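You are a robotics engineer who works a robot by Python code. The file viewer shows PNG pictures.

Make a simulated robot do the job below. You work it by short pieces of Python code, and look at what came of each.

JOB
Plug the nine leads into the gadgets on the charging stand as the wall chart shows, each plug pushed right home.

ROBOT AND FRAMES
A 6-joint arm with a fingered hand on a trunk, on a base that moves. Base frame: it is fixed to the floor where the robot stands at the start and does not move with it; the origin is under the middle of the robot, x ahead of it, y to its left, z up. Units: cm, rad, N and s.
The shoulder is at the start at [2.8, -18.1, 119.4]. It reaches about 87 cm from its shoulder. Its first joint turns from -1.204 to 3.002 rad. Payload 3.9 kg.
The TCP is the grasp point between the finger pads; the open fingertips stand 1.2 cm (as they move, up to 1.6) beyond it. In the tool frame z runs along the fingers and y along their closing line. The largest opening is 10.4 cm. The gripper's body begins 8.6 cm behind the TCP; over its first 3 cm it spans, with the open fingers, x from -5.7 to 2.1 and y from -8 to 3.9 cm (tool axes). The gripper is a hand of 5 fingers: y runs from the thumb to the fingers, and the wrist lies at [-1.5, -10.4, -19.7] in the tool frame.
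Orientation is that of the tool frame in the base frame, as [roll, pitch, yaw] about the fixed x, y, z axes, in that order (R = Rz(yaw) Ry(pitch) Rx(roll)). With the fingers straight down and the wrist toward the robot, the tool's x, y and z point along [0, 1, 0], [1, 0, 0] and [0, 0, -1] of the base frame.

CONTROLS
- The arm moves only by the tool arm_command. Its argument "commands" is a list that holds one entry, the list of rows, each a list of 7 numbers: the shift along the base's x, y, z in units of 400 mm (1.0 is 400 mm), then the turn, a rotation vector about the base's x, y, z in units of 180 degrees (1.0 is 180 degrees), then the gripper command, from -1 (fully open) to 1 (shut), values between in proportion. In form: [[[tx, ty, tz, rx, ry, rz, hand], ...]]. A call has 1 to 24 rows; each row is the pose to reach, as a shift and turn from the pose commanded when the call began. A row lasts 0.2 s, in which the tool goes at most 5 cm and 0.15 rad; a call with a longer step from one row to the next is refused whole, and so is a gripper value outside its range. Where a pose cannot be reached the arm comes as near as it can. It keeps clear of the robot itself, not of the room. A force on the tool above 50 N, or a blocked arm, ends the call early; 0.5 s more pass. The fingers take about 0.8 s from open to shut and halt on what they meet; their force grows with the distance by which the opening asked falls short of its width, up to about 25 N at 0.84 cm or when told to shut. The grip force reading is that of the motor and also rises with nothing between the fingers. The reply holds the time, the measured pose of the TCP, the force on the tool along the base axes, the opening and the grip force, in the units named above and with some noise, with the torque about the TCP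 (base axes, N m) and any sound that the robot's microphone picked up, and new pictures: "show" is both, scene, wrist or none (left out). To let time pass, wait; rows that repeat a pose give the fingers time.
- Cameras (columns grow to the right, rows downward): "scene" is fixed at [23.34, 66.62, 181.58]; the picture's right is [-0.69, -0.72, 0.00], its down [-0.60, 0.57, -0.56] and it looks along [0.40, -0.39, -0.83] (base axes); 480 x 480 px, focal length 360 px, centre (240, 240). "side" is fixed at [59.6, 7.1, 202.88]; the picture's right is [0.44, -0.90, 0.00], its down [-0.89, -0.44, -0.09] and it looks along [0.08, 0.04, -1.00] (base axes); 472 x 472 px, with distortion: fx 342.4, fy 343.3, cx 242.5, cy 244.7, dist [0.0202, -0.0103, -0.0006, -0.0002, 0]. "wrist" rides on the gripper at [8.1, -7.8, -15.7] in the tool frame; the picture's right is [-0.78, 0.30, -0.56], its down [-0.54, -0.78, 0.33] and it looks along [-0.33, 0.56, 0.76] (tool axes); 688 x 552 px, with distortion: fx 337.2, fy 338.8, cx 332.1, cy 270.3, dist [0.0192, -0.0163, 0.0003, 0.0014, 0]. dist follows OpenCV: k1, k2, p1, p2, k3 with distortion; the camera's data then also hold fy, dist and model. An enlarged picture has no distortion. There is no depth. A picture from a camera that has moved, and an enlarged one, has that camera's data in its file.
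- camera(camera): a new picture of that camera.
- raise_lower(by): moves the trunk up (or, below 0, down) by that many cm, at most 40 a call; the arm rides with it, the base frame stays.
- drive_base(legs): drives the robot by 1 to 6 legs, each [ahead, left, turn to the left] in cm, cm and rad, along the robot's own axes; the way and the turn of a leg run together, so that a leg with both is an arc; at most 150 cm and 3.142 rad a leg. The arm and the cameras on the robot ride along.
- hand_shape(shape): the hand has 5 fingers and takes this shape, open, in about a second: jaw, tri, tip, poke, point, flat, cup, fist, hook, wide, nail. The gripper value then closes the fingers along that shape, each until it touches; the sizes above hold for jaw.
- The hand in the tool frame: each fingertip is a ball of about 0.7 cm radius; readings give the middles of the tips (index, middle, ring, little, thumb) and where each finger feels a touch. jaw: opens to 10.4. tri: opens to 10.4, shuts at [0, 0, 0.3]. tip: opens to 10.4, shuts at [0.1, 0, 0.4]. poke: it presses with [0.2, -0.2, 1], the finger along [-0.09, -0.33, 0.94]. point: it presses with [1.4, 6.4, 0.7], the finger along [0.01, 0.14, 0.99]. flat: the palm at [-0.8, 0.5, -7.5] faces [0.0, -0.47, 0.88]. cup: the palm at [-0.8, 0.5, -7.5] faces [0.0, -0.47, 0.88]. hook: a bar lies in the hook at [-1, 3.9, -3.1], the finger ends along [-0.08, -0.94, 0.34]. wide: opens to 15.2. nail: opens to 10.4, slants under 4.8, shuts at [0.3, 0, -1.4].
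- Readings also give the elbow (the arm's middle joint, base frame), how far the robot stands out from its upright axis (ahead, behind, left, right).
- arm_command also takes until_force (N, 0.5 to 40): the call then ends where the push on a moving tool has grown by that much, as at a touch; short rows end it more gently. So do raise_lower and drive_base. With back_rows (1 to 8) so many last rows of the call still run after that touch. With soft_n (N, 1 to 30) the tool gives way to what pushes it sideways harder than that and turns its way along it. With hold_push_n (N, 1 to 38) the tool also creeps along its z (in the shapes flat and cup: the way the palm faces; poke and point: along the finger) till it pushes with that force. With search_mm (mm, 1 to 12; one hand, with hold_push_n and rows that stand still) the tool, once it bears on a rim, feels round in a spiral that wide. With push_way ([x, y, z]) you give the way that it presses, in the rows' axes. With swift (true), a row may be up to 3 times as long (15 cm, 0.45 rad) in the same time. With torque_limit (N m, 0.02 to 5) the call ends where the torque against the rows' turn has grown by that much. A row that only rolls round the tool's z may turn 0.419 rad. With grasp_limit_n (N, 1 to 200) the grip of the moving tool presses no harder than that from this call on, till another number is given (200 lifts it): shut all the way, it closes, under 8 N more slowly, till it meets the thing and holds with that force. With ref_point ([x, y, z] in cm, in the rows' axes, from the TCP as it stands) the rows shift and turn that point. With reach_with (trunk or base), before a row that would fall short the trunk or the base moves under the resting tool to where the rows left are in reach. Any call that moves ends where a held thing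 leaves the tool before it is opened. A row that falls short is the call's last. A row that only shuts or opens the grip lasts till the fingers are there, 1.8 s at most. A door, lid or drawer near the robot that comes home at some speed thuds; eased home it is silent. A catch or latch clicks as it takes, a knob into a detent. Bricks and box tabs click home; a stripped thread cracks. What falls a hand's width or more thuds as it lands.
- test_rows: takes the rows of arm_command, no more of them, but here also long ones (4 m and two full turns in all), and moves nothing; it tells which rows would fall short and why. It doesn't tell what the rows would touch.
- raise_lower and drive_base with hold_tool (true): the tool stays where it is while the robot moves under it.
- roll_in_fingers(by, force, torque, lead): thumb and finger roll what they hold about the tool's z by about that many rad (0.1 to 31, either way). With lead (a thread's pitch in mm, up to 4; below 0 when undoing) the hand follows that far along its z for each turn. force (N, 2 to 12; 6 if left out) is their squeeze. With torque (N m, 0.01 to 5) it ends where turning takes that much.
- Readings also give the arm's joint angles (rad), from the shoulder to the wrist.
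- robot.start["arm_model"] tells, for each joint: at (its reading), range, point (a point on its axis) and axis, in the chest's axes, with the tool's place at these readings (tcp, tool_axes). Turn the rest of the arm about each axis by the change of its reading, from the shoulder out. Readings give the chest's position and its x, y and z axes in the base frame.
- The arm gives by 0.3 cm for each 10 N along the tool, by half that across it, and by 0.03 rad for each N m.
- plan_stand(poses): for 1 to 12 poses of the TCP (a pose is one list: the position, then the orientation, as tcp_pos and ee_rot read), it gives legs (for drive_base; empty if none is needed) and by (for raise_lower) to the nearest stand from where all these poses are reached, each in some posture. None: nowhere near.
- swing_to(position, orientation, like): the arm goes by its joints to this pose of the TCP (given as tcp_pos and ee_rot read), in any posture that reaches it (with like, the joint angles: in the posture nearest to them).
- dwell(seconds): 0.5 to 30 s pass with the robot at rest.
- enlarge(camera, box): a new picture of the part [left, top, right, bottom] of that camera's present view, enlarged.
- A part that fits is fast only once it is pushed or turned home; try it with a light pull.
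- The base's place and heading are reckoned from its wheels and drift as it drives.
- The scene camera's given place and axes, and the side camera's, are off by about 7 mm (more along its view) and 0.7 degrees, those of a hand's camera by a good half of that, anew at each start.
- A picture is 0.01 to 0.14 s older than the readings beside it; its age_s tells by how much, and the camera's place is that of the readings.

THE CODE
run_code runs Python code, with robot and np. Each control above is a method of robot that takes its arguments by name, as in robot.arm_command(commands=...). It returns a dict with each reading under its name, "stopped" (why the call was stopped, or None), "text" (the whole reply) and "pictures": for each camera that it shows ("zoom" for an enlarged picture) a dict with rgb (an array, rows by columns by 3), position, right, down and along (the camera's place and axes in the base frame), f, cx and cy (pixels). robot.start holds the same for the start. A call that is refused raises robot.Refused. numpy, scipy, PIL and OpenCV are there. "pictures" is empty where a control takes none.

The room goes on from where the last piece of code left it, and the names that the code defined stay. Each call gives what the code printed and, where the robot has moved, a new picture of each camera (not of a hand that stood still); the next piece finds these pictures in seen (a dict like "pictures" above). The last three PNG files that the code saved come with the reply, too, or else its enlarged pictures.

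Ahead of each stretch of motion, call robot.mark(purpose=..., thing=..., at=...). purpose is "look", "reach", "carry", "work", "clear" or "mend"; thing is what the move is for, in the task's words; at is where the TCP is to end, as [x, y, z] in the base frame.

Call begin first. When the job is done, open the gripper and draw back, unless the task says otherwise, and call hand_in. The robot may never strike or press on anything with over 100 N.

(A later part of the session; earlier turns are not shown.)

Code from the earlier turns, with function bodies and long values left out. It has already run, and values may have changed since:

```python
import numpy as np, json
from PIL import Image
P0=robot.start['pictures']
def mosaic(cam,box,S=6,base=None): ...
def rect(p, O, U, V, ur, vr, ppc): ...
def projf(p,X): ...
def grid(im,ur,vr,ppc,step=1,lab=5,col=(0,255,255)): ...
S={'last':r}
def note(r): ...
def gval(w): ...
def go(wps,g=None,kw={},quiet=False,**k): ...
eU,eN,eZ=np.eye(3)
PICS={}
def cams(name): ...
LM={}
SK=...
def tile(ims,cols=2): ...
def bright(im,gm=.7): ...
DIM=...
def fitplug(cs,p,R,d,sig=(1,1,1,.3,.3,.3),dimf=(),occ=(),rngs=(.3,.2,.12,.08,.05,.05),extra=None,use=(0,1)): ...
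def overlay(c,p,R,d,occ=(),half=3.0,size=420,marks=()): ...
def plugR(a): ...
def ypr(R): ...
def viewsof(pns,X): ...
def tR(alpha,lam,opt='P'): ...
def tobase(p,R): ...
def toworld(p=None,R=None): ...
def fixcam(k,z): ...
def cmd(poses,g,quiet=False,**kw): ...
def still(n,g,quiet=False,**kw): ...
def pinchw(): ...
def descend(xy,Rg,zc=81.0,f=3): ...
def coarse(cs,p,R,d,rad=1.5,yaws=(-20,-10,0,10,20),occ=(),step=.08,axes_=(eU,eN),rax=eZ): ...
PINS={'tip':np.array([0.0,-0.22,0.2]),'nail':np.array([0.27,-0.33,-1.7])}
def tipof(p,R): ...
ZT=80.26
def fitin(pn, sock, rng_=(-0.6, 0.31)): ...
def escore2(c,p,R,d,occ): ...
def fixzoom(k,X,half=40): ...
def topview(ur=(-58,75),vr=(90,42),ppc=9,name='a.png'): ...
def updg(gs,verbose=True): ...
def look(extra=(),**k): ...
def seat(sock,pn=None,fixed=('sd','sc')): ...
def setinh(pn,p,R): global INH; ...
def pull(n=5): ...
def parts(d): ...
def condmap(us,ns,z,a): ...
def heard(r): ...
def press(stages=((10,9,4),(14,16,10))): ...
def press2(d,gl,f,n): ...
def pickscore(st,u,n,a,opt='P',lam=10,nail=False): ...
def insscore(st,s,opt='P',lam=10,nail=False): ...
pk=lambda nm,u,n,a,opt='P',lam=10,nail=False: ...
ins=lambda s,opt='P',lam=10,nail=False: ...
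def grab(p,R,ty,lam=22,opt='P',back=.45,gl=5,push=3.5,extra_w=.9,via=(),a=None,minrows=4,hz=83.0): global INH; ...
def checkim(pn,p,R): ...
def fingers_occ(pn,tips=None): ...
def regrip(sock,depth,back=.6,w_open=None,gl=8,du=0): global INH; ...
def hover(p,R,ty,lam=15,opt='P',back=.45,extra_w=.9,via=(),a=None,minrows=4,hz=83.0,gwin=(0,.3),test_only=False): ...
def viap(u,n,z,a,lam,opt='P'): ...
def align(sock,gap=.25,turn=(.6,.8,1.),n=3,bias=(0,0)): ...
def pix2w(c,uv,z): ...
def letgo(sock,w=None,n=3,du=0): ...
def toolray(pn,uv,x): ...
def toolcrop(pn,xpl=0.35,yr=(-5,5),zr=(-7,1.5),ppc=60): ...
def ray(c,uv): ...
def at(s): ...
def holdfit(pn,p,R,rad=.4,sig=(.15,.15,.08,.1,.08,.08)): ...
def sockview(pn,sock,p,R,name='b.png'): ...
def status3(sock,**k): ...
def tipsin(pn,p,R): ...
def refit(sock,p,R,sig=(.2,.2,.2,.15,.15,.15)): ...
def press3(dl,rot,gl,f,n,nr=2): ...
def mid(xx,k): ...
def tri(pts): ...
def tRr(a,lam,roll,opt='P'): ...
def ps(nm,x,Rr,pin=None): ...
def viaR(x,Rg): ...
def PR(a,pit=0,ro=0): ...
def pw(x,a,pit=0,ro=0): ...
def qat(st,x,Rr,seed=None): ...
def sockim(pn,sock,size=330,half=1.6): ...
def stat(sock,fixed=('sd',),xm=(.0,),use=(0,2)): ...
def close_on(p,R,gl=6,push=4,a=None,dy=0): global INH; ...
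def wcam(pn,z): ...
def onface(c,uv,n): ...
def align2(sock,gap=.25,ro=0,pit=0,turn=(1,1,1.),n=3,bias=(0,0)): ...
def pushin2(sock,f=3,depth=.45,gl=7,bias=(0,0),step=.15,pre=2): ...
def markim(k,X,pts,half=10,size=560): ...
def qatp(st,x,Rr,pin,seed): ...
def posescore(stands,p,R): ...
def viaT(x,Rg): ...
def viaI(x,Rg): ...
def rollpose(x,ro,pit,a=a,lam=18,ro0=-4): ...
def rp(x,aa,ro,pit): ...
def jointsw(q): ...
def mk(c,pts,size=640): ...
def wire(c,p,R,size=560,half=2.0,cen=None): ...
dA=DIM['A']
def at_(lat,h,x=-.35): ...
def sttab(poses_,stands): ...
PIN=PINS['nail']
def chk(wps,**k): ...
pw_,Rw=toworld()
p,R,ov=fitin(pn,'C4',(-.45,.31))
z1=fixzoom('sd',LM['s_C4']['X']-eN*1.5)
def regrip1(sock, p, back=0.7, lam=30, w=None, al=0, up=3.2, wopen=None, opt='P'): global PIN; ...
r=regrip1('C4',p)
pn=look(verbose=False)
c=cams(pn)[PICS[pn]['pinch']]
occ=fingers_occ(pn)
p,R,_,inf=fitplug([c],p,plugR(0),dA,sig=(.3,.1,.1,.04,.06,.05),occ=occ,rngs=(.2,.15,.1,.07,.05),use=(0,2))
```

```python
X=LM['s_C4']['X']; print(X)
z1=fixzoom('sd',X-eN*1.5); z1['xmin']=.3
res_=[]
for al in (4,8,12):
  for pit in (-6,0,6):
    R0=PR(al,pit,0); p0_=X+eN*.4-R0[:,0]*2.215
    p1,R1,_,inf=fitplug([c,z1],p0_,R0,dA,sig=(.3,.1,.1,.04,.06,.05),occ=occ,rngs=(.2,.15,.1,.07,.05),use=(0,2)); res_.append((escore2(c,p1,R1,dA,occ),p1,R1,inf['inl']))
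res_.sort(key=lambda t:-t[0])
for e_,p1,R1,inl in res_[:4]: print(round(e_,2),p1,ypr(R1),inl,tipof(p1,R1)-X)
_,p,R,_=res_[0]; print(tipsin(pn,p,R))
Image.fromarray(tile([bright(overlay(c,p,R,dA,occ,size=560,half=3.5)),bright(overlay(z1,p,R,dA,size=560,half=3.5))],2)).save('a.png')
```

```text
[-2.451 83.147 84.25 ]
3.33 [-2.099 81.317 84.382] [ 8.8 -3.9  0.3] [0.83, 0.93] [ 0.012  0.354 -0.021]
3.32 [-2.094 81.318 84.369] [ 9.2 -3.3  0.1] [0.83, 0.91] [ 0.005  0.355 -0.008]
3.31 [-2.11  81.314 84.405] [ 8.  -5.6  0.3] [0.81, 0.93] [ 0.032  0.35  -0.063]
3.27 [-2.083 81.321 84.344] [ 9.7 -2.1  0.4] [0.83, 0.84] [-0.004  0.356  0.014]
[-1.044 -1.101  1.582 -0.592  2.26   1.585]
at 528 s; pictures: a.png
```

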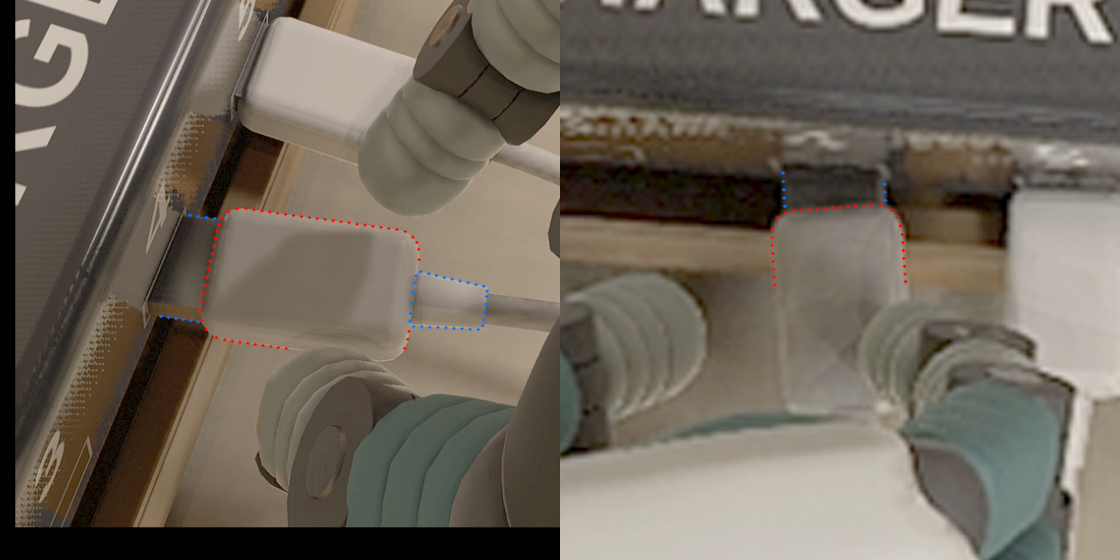

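```python
_,Rw=toworld(); x0=pinchw(); print(x0)
pts=[[-2.3,80.35,85.55],[-2.25,80.33,85.15],[-2.27,80.33,84.8],[-2.4,80.4,84.5],[-2.5,80.52,84.3],[-2.5,80.52,84.25]]
r=cmd([viaR(q_,Rw) for q_ in pts],S['g'],until_force=4); print(pinchw())
if not r['stopped']:
    r=still(3,1.0,grasp_limit_n=8); print(r['fingertips'][0],r['fingertips'][4])
pt,Rt=toworld(); p=X+eN*.35-eN*2.215; R=plugR(0); INH=(Rt.T@(p-pt),Rt.T@R)
pn=look(verbose=False); p,R,ov=fitin(pn,'C4',(-.3,.31)); print(tipsin(pn,p,R))
z1=fixzoom('sd',LM['s_C4']['X']-eN*1.5)
Image.fromarray(tile([bright(ov),bright(overlay(z1,p,R,dA,size=480))],2)).save('a.png')
```

```text
[-2.61  80.493 86.027]
t 529.8 tcp [-2.906 79.833 84.37 ] F [-1.016 -0.677  0.8  ] w 1.78 gf 0.0 q [ 0.45  -0.026  1.255 -0.728 -1.269  1.866] stop None
    ['touch: [[0.02, 2.21, 0.4], -, -, -, -]', "joints allow a turn about the tool's z of: [1.396, -4.363]"]
[-2.554 80.472 84.287]
t 531.4 tcp [-2.884 79.835 84.32 ] F [ 0.879 -0.773  0.2  ] w 1.24 gf 7.9 q [ 0.45  -0.026  1.255 -0.728 -1.269  1.866] stop None
    ['mean force: [-0.33, -0.67, 0.28]', 'touch: [[0.15, 0.77, 0.34], -, -, -, [0.09, -0.91, 0.28]]', "joints allow a turn about the tool's z of: [1.396, -4.363]"]
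[0.09, 1.24, 0.42] [0.07, -1.48, 0.16]
fit 3.41 [-2.506 81.256 84.261] [-1.1  1.8  0.7] tip-socket [-0.013  0.323  0.081] depth by centre 0.32 of 0.93 [0.86] inhand [ 0.642 -0.126  0.584]
[-0.675 -1.365  0.054 -0.854  1.355  0.247]
at 531 s; pictures: scene, wrist, side, a.png
```

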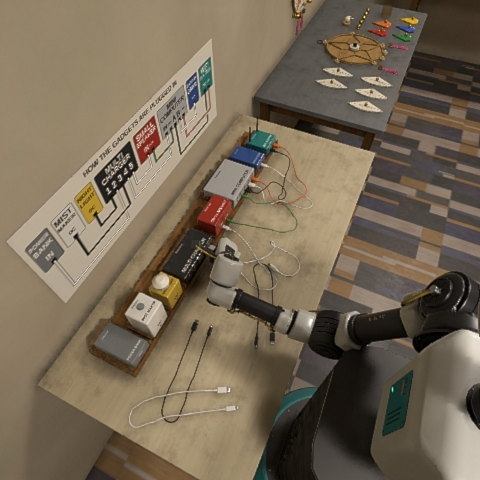

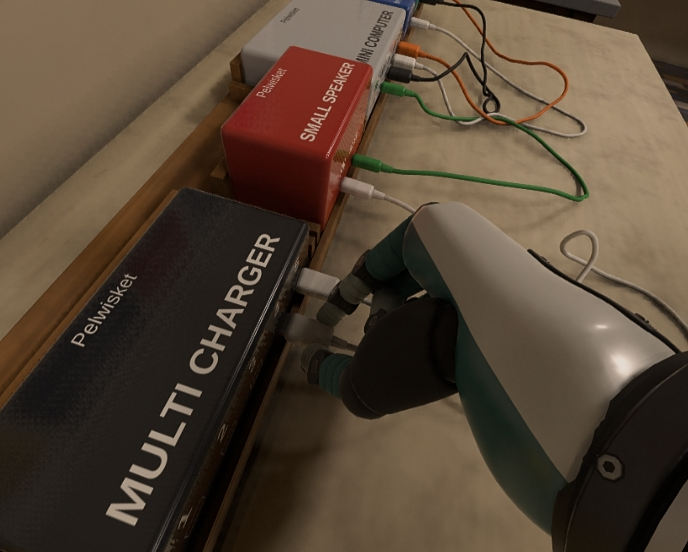

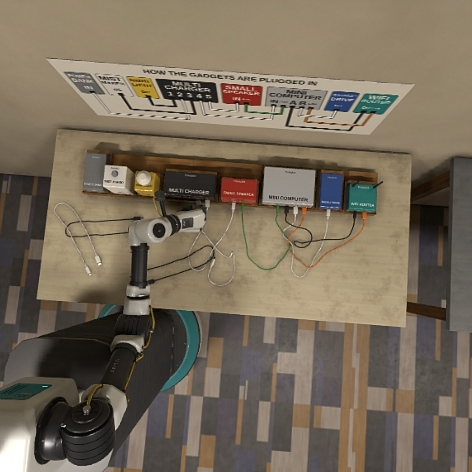

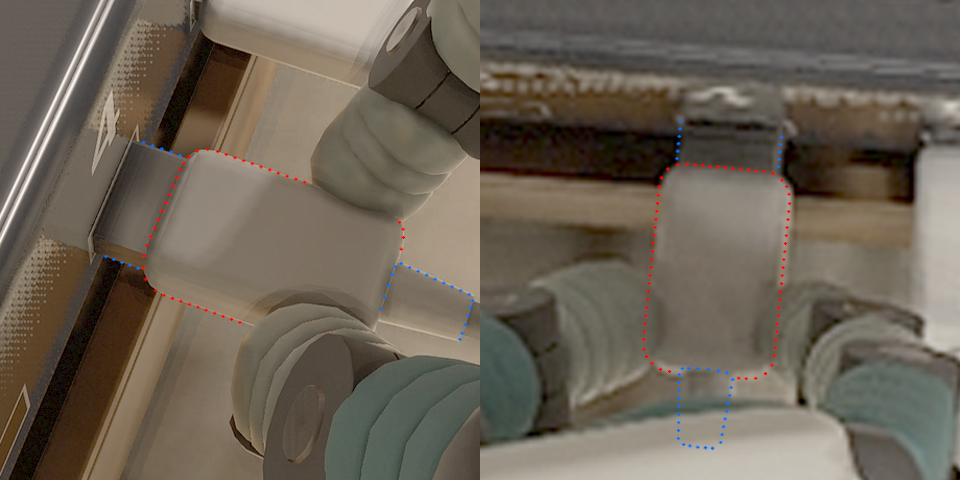

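```python
setinh(pn,p,R)
r=press2((-.07,.04),20,16,10); print(r.get('touch'))
updg(['CH'],False); pn=look(verbose=False); Image.fromarray(bright(tile(seat('C4',pn,('sd',)),3))).save('a.png')
```

```text
t 533.7 tcp [-2.887 80.652 84.47 ] F [  0.371 -13.349   1.2  ] mean [  2.406 -10.418   0.8  ] gf 19.5 tips [0.09, 1.24, 0.42] [-0.12, -1.34, 0.17] ['heard: snap'] None
[[0.07, 0.83, 0.27], None, None, None, [-0.06, -0.82, 0.21]]
C4 gap -0.07 off [ 0.047 -0.033] [ 0.9  0.2 -0. ] [0.36, 0.56]
at 534 s; pictures: scene, wrist, side, a.png
```

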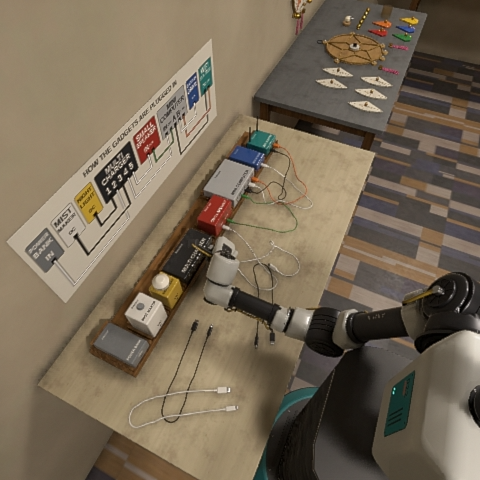

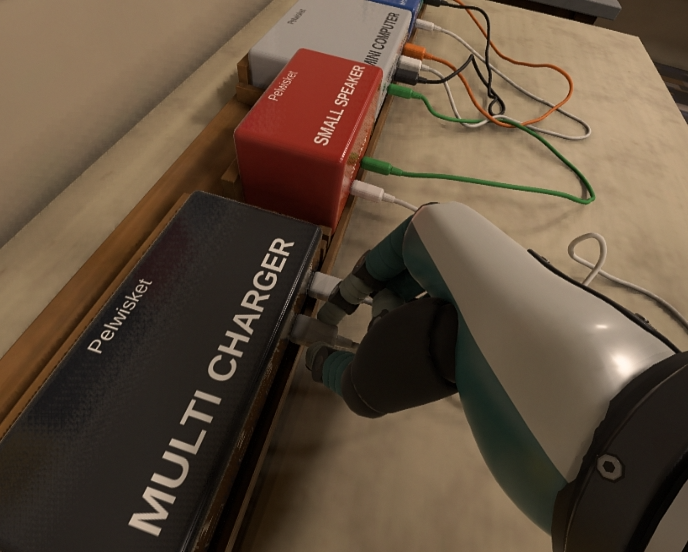

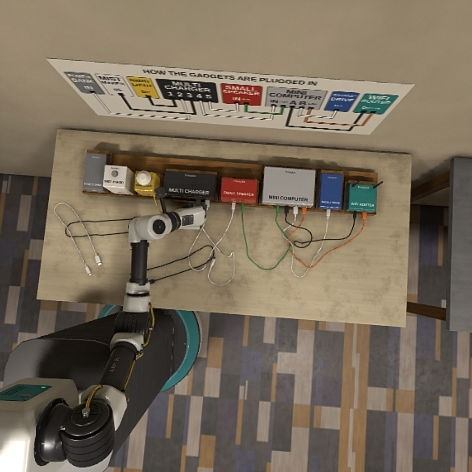

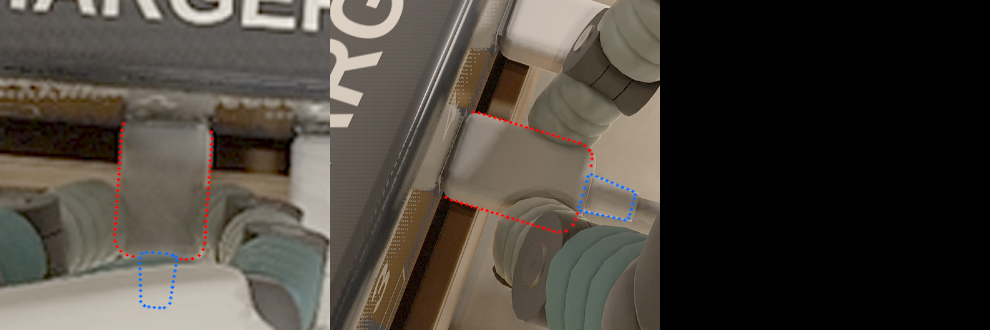

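```python
r=pull()
updg(['CH'],False); pn=look(verbose=False); ims=seat('C4',pn,('sd',))
robot.mark(purpose='clear',thing='big white plug in charger socket 4',at=list(map(float,viaR(pinchw()+[0,-1.5,3],toworld()[1])[0])))
r=letgo('C4',w=1.8); print(r['gripper_width'],r.get('touch'))
m,im=topview((-12,26),(74,48),28,'b.png')
zc=fixzoom('sc',[6,61,81],8)
Image.fromarray(tile([mk(zc,[[4.2,61.7,80.8]],700)],1)).save('a.png')
```

```text
t 535.1 tcp [-2.939 80.189 84.34 ] F [0.159 3.158 0.6  ] w 1.09 gf 9.4 q [ 0.457 -0.026  1.243 -0.73  -1.264  1.868] stop None
    ['mean force: [-1.61, -1.66, 0.41]', 'touch: [[0.07, 0.7, 0.43], -, -, -, [0.22, -0.98, 0.27]]', "joints allow a turn about the tool's z of: [1.396, -4.363]"]
C4 gap 0.03 off [-0.049 -0.022] [-2.   0.3 -0. ] [0.53, 0.71]
centre by [0.044 0.    0.   ]
1.75 [[-0.1, 2.39, 0.18], None, None, None, None]
at 536 s; pictures: scene, wrist, side, b.png, a.png
```

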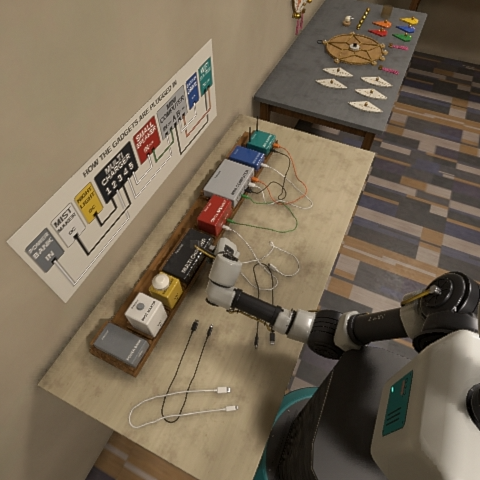

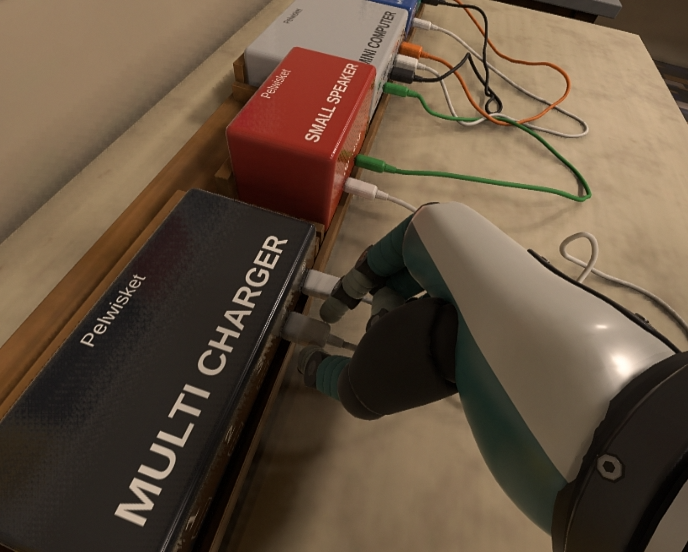

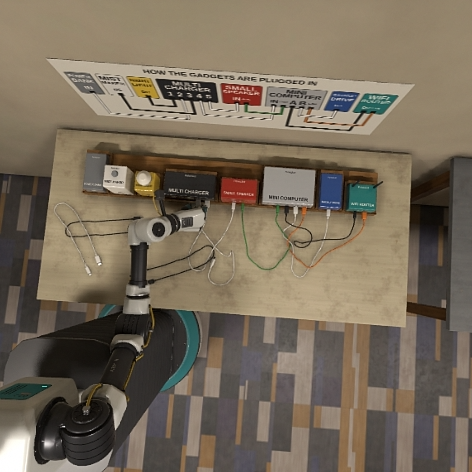

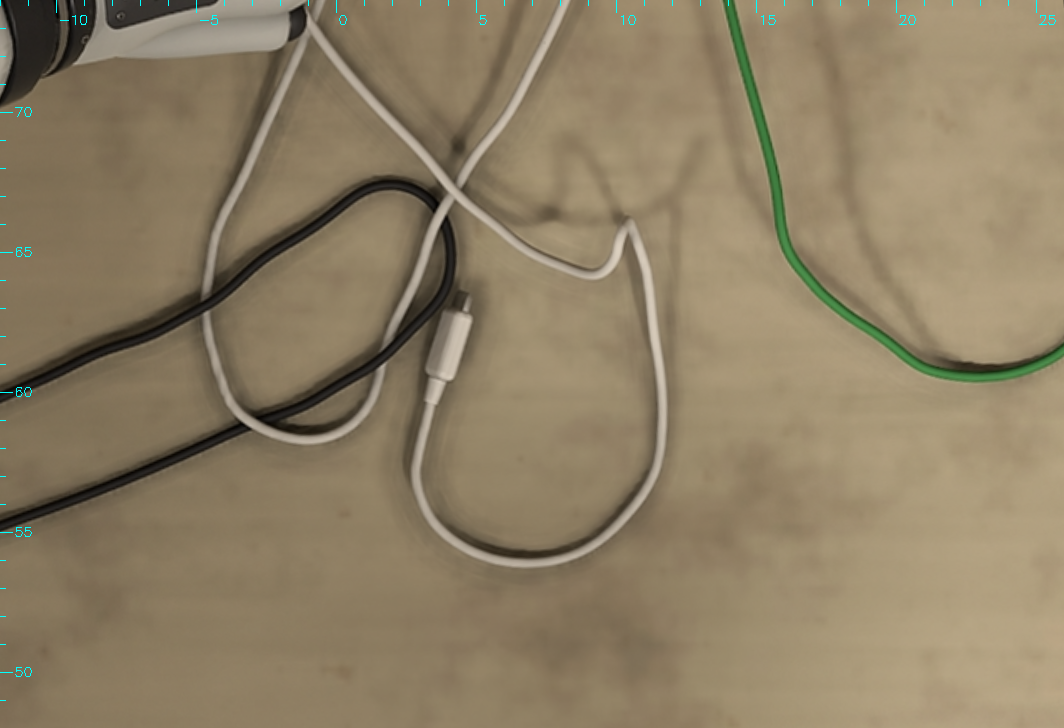

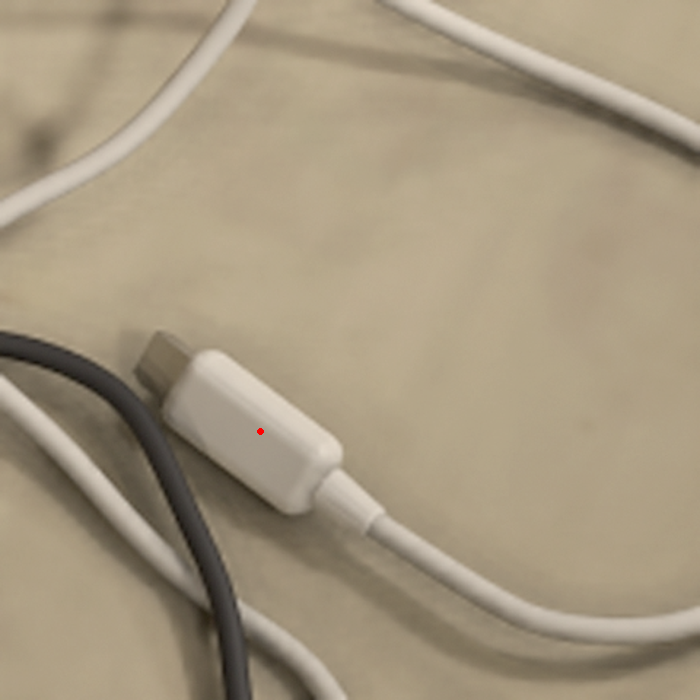

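```python
dC=DIM['C']; p0_=np.array([4.15,61.7,80.9]); zs=fixzoom('sd',p0_); zc=fixzoom('sc',p0_); res_=[]
for ro in (0,20,40,60,80,-20,-40,-60):
  for pit in (0,12):
    p1,R1,_,inf=fitplug([zs,zc],p0_,PR(-16,pit,ro),dC,sig=(.3,.3,.3,.1,.1,.1),rngs=(.3,.2,.15,.1,.07,.05)); res_.append((escore2(zs,p1,R1,dC,())+escore2(zc,p1,R1,dC,()),p1,R1,inf['inl']))
res_.sort(key=lambda t:-t[0])
for e_,p1,R1,inl in res_[:6]: print(round(e_,2),p1,ypr(R1),inl)
_,pC,RC_,_=res_[0]
Image.fromarray(tile([bright(overlay(x_,pC,RC_,dC,size=560,half=2.6)) for x_ in (zs,zc)],2)).save('a.png')
ms=fixcam('sd',mosaic('side',[190,225,255,300],S=6)); bb=projf(fixcam('sc',P0['scene']),np.array([[u_,n_,81] for u_ in (-4,16) for n_ in (50,72)])); b_=[int(bb[:,0].min()),int(bb[:,1].min()),int(bb[:,0].max()),int(bb[:,1].max())]
mc=fixcam('sc',mosaic('scene',b_,S=6))
r1=rect(ms,[0,0,ZT+.2],eU,eN,(-3,17),(72,51),36); r2=rect(mc,[0,0,ZT+.2],eU,eN,(-3,17),(72,51),36)
Image.fromarray(tile([grid(r1,(-3,17),(72,51),36),grid(r2,(-3,17),(72,51),36)],2)).save('b.png')
```

```text
7.15 [ 4.059 61.733 80.96 ] [-17.5  -1.  -53.2] [0.75, 0.82]
7.13 [ 4.06  61.734 80.956] [-17.6  -0.7 -55.2] [0.75, 0.86]
7.13 [ 4.061 61.739 80.959] [-17.7  -1.5 -55.4] [0.73, 0.8]
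7.04 [ 4.057 61.727 80.957] [-17.4  -0.1 -52.9] [0.72, 0.77]
6.67 [ 4.079 61.737 80.928] [-14.5   5.    5.2] [0.25, 0.72]
6.6 [ 3.975 61.717 81.117] [-17.4  -1.6 -21. ] [0.45, 0.74]
at 536 s; pictures: a.png, b.png
```

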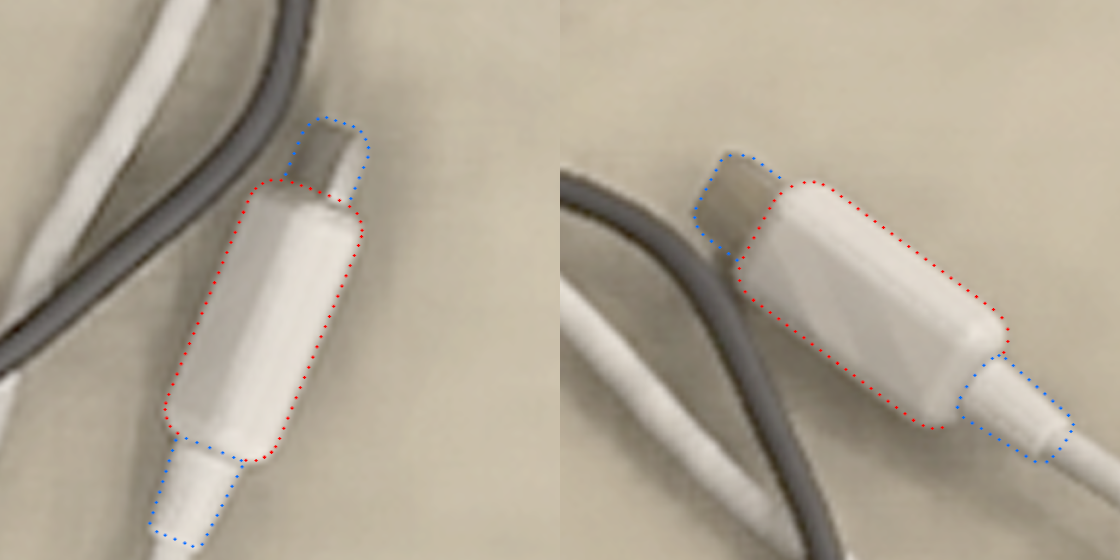

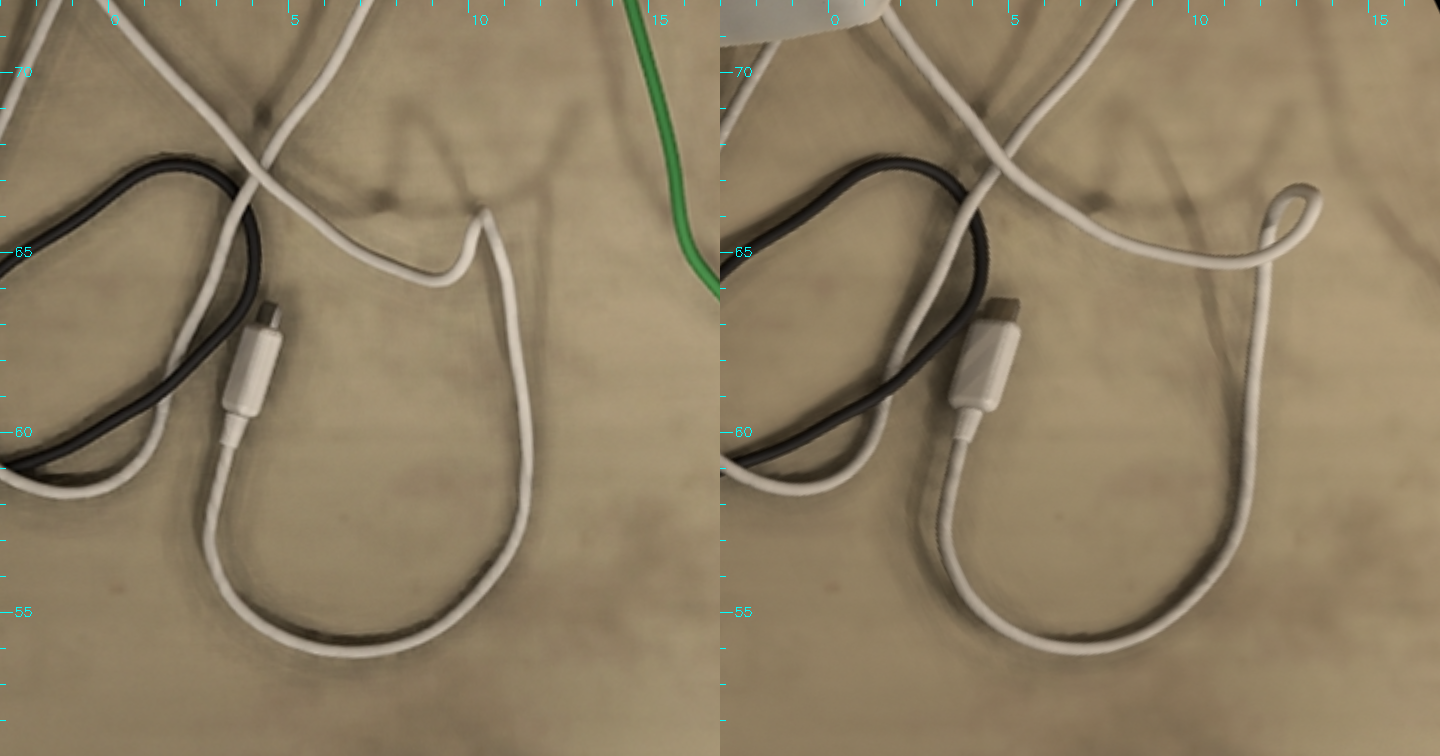

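```python
x0=pinchw(); _,Rw=toworld(); Rd=tRr(10,15,-6)
wps=[viaR(x0+[-.03,-.4,1.4],Rw),viaR(x0+[.5,-3,4.5],Rw),viaR([4,66,89.5],tRr(12,18,0)),viaR([8.6,58.6,85.5],Rd),viaR([9.3,57.8,82.2],Rd)]
Q=chk(wps+[viaR([9.3,57.8,81.1],Rd),viaR([16,56.5,81.1],Rd)])
robot.mark(purpose='mend',thing='cord of the white lead, to lay its small plug flat',at=list(map(float,wps[-1][0])))
r=go(wps,1.0,gwin=(.3,.75),kw=dict(grasp_limit_n=8))
pn=look(); print(pinchw())
```

```text
rows 11 err 0.0001 margin 0.37 min|j6| 1.26 maxstep 0.18 end [-0.334  0.68   1.864 -0.154 -1.301  1.85 ]
cond [-0.39 -0.42 -0.45 -0.45 -0.42 -0.36 -0.32 -0.3  -0.33 -0.36 -0.32 -0.29] q2min -0.02 body 0.15
every row is in reach
fingertips at the last pose, as now bent (base frame): [[58.8, 4.3, 80.9], [55.6, 5.0, 86.4], [53.8, 4.4, 86.6], [52.6, 3.9, 86.9], [57.3, 7.1, 80.8]]
t 539.4 tcp [ 9.511 57.251 82.05 ] F [ 0.563 -0.757 -1.5  ] w 0.0 gf 7.9 q [-0.215  0.412  1.936 -0.353 -1.429  1.655] stop None
    ["joints allow a turn about the tool's z of: [0.873, -1.396]"]
w176 n 0 jit [0. 0. 0. 0. 0. 0.] tool [ 9.666 57.765 82.091]
[ 9.597 57.796 81.919]
at 541 s; pictures: scene, wrist, side, 2172_zoom.png
```

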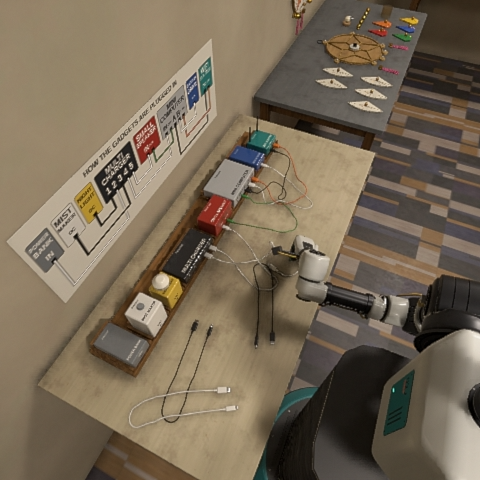

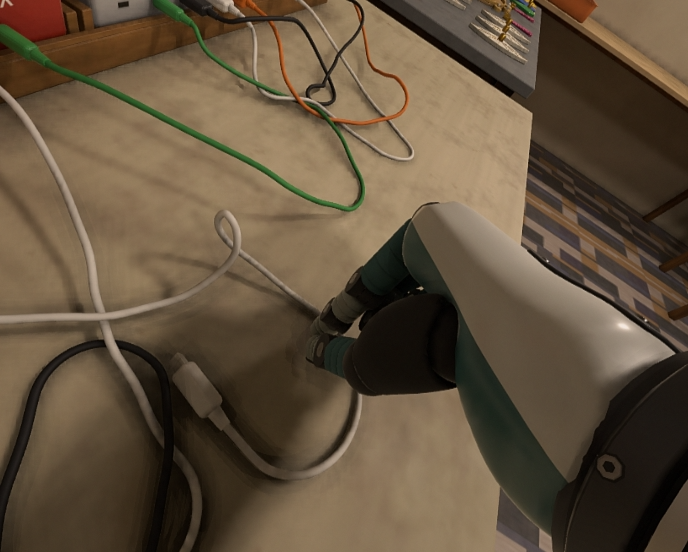

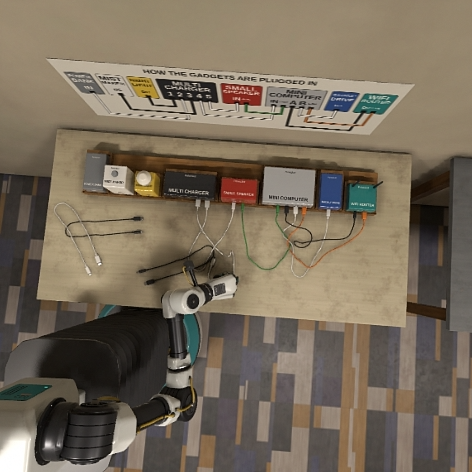

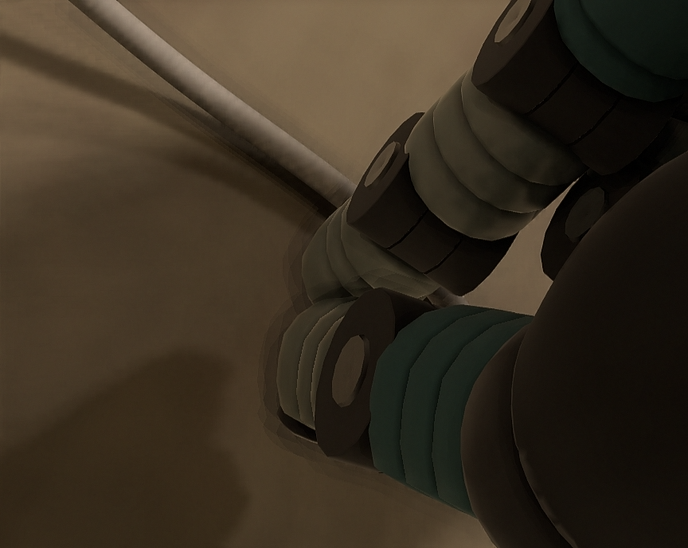

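```python
r=descend([9.4,57.7],Rd,zc=81.15,f=2)
pw_,Rw=toworld()
r=cmd([tobase(pw_+np.array([1,-.12,0])*s_,Rw) for s_ in (.6,1.5,2.5,3.5,4.4,5.0)],1.0,hold_push_n=1.5,push_way=[0,0,-1]); print(pinchw())
def fitC(p0_,al,pn=None,ros=(0,-20,-40,-60,20,40),fixed=('sd','sc'),occ=()):
    cs_=[fixzoom(k_,p0_) for k_ in fixed]+(viewsof([pn],p0_) if pn else []); res_=[]
    p0_,R0=coarse(cs_,np.array([p0_[0],p0_[1],ZT+.5]),plugR(al),DIM['C'],1.5,range(-24,25,8)); al=ypr(R0)[0]
    for ro in ros:
        p1,R1,_,inf=fitplug(cs_,p0_,PR(al,0,ro),DIM['C'],sig=(.3,.3,.2,.1,.1,.1),rngs=(.3,.2,.15,.1,.07,.05),occ=occ); res_.append((sum(escore2(c_,p1,R1,DIM['C'],occ) for c_ in cs_),p1,R1,inf['inl']))
    res_.sort(key=lambda t:-t[0])
    for e_,p1,R1,inl in res_[:3]: print(round(e_,2),p1,ypr(R1),inl)
    _,p1,R1,_=res_[0]; Image.fromarray(tile([bright(overlay(x_,p1,R1,DIM['C'],size=460,half=2.8)) for x_ in cs_],len(cs_))).save('a.png'); return p1,R1
pn=look(extra=[np.array([4.5,60.5,80.7])])
```

```text
t 545.0 tcp [ 8.967 57.066 81.36 ] F [-0.304  0.87  -0.7  ] w 0.0 gf 7.8 q [-0.216  0.38   1.922 -0.382 -1.417  1.656] stop stopped in row 8: the force on the tool changed by as much as was asked; the commanded pose now lies on the row's line, as far along as the tool got
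    ["joints allow a turn about the tool's z of: [0.873, -4.363]", "stopped in row 8: the force on the tool changed by as much as was asked; the commanded pose now lies on the row's line, as far along as the tool got"]
pinch at [ 9.051 57.617 81.229]
t 547.1 tcp [13.874 56.492 81.37 ] F [-1.847  1.043  3.7  ] w 0.0 gf 9.0 q [-0.284  0.583  1.894 -0.229 -1.363  1.787] stop None
    ["joints allow a turn about the tool's z of: [1.047, -1.047]"]
[13.954 57.007 81.239]
w177 n 0 jit [0. 0. 0. 0. 0. 0.] tool [14.126 57.005 81.374]
at 549 s; pictures: scene, wrist, side, 2177_zoom.png, 2178_zoom.png
```

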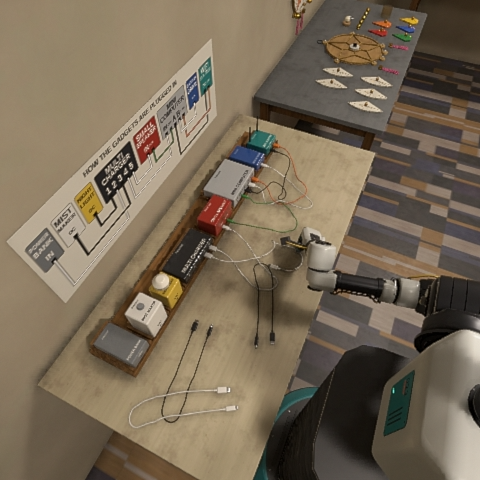

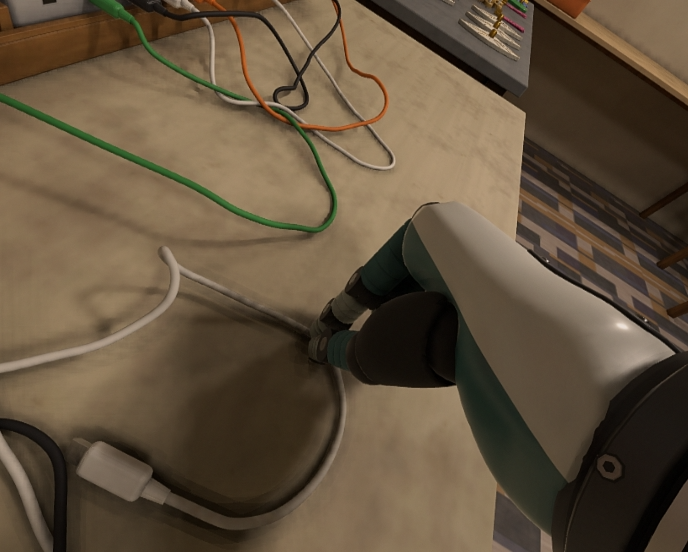

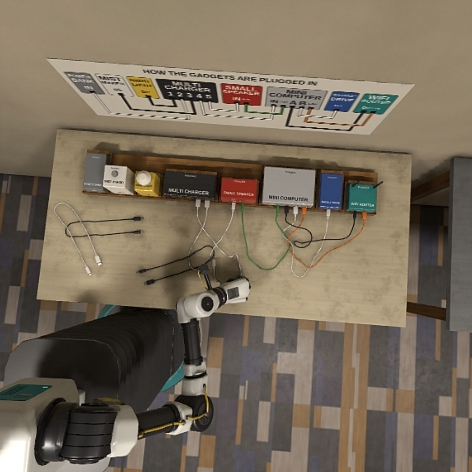

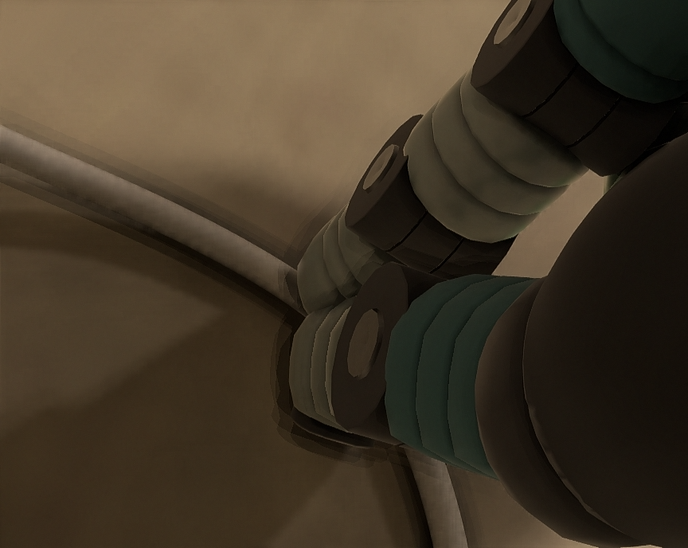

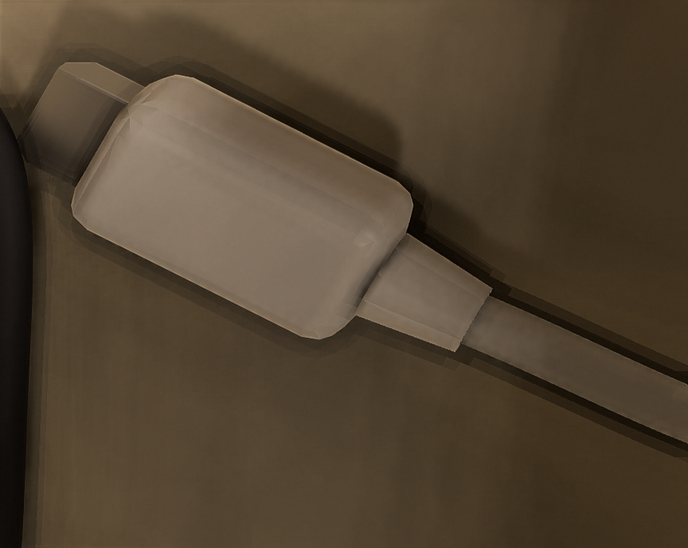

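```python
pC,RC_=fitC([4.3,60.8,80.8],5,pn,fixed=('sc',))
ms=fixcam('sd',mosaic('side',[190,225,262,310],S=6)); mc=fixcam('sc',mosaic('scene',b_,S=6))
r1=rect(ms,[0,0,ZT+.2],eU,eN,(-3,19),(72,49),33); r2=rect(mc,[0,0,ZT+.2],eU,eN,(-3,19),(72,49),33)
Image.fromarray(tile([grid(r1,(-3,19),(72,49),33),grid(r2,(-3,19),(72,49),33)],2)).save('b.png')
```

```text
3.55 [ 4.625 61.574 80.705] [  3.5  -1.2 -66.2] [0.86]
3.54 [ 4.608 61.61  80.734] [4.5 0.5 6. ] [0.81]
3.53 [ 4.584 61.605 80.776] [ 4.8  0.8 10. ] [0.82]
at 554 s; pictures: a.png, b.png
```

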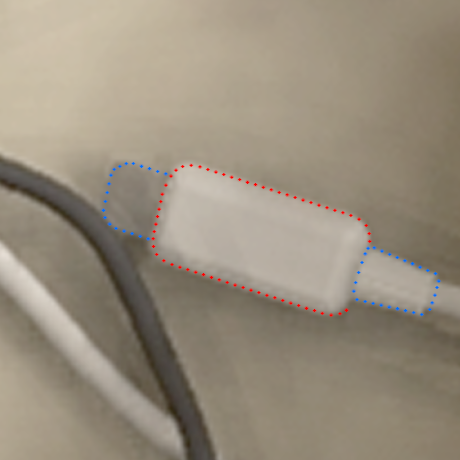

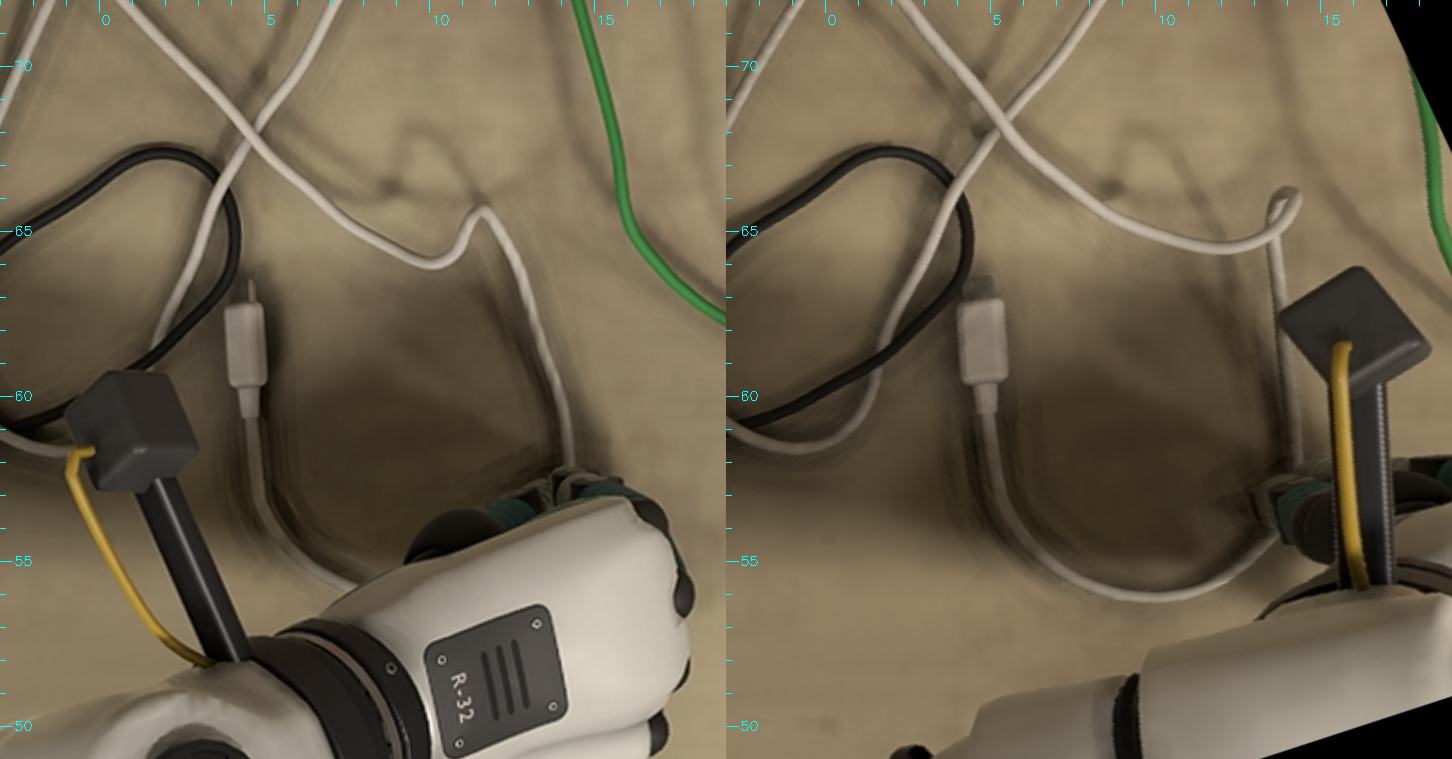

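```python
p0_=np.array([4.55,61.55,80.85]); zs=fixzoom('sd',p0_); zc=fixzoom('sc',p0_); cw=[c_ for c_ in cams(pn)][-1]; res_=[]
print(len(cams(pn)))
for ro in (0,-15,-30,-45,-60):
    p1,R1,_,inf=fitplug([zs,zc],p0_,PR(3,0,ro),dC,sig=(.3,.3,.3,.1,.1,.1),rngs=(.3,.2,.15,.1,.07,.05)); res_.append((escore2(zs,p1,R1,dC,())+escore2(zc,p1,R1,dC,()),p1,R1,inf['inl']))
res_.sort(key=lambda t:-t[0])
for e_,p1,R1,inl in res_[:6]: print(round(e_,2),p1,ypr(R1),inl)
_,pC,RC_,_=res_[0]
Image.fromarray(tile([bright(overlay(x_,pC,RC_,dC,size=560,half=2.6)) for x_ in (zs,zc,cw)],3)).save('a.png')
```

```text
3
7.59 [ 4.5   61.509 80.928] [  3.6  -0.7 -44.2] [0.88, 0.81]
7.58 [ 4.499 61.506 80.934] [  3.7  -0.8 -39.9] [0.82, 0.76]
7.57 [ 4.5   61.507 80.932] [  3.6  -1.1 -45.9] [0.84, 0.77]
7.4 [ 4.498 61.515 80.935] [ 4.2  0.2 -3.5] [0.57, 0.78]
7.14 [ 4.511 61.51  80.913] [  5.4   2.1 -28. ] [0.47, 0.78]
at 557 s; pictures: a.png
```

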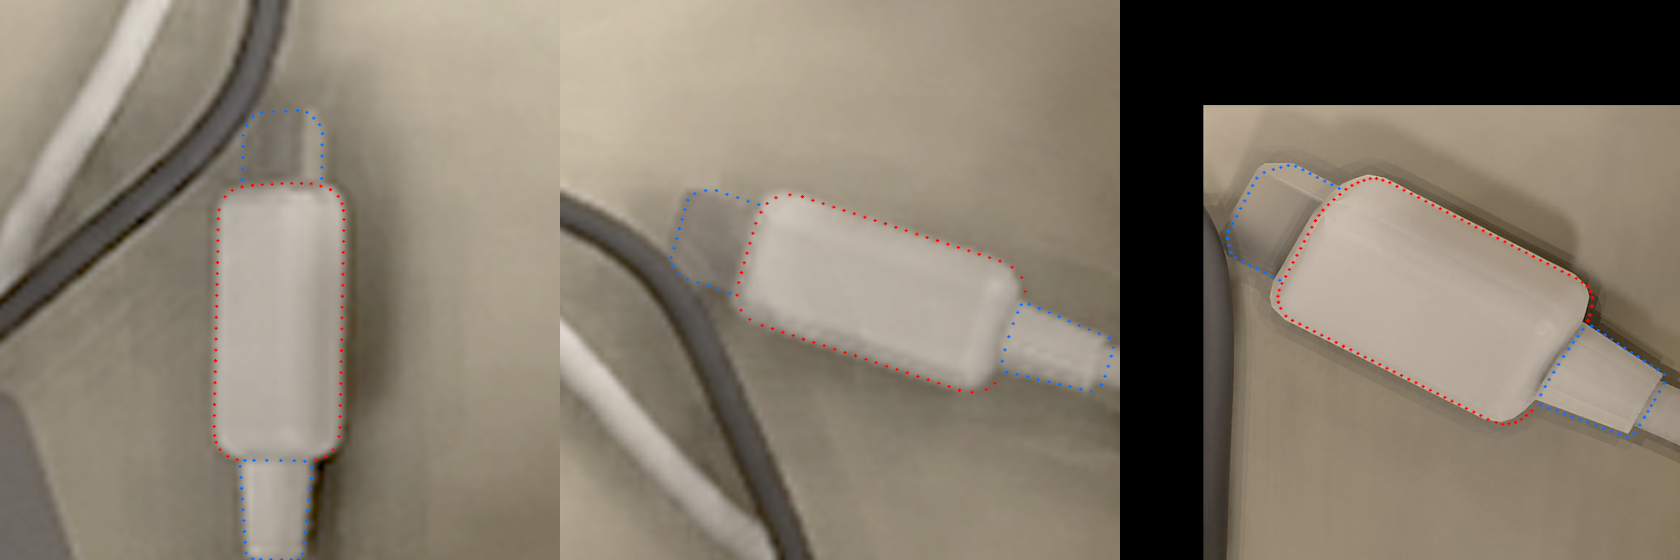

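```python
pw_,Rw=toworld()
r=cmd([tobase(pw_+np.array([1,-.15,0])*s_,Rw) for s_ in (.6,1.5,2.6,3.7,4.6,5.2)],1.0,hold_push_n=1.5,push_way=[0,0,-1]); print(pinchw())
def fitC2(p0_,al,ros=(0,-15,-30,-45,-60,20),rad=1.5,extra=()):
    cs_=[fixzoom('sd',p0_),fixzoom('sc',p0_)]+list(extra); res_=[]
    p0_,R0=coarse(cs_[:1],np.array([p0_[0],p0_[1],ZT+.55]),plugR(al),dC,rad,range(-24,25,6)); al=ypr(R0)[0]
    for ro in ros:
        p1,R1,_,inf=fitplug(cs_,p0_,PR(al,0,ro),dC,sig=(.3,.3,.3,.1,.1,.1),rngs=(.3,.2,.15,.1,.07,.05)); res_.append((sum(escore2(c_,p1,R1,dC,()) for c_ in cs_),p1,R1,inf['inl']))
    res_.sort(key=lambda t:-t[0])
    for e_,p1,R1,inl in res_[:3]: print(round(e_,2),p1,ypr(R1),inl)
    _,p1,R1,_=res_[0]; Image.fromarray(tile([bright(overlay(x_,p1,R1,dC,size=460,half=2.8)) for x_ in cs_],len(cs_))).save('a.png'); return p1,R1
def two(ur,vr,ppc=30,name='b.png'):
    ims=[]
    for k_,cam in (('sd','side'),('sc','scene')):
        bb=projf(fixcam(k_,P0[cam]),np.array([[u_,n_,81] for u_ in ur for n_ in vr])); bx=[max(0,int(bb[:,0].min())),max(0,int(bb[:,1].min())),int(bb[:,0].max())+1,int(bb[:,1].max())+1]
        m_=fixcam(k_,mosaic(cam,bx,S=min(6,max(2,ppc/2.8)))); ims.append(grid(rect(m_,[0,0,ZT+.2],eU,eN,ur,vr,ppc),ur,vr,ppc))
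    Image.fromarray(tile(ims,2)).save(name)
two((-3,24),(72,49),27)
```

```text
t 560.6 tcp [19.11  55.769 81.44 ] F [-1.563  0.396  2.1  ] w 0.0 gf 8.2 q [-0.38   0.798  1.841 -0.079 -1.258  1.93 ] stop None
    ["joints allow a turn about the tool's z of: [1.396, -0.873]"]
[19.287 56.274 81.273]
at 564 s; pictures: scene, wrist, side, b.png
```

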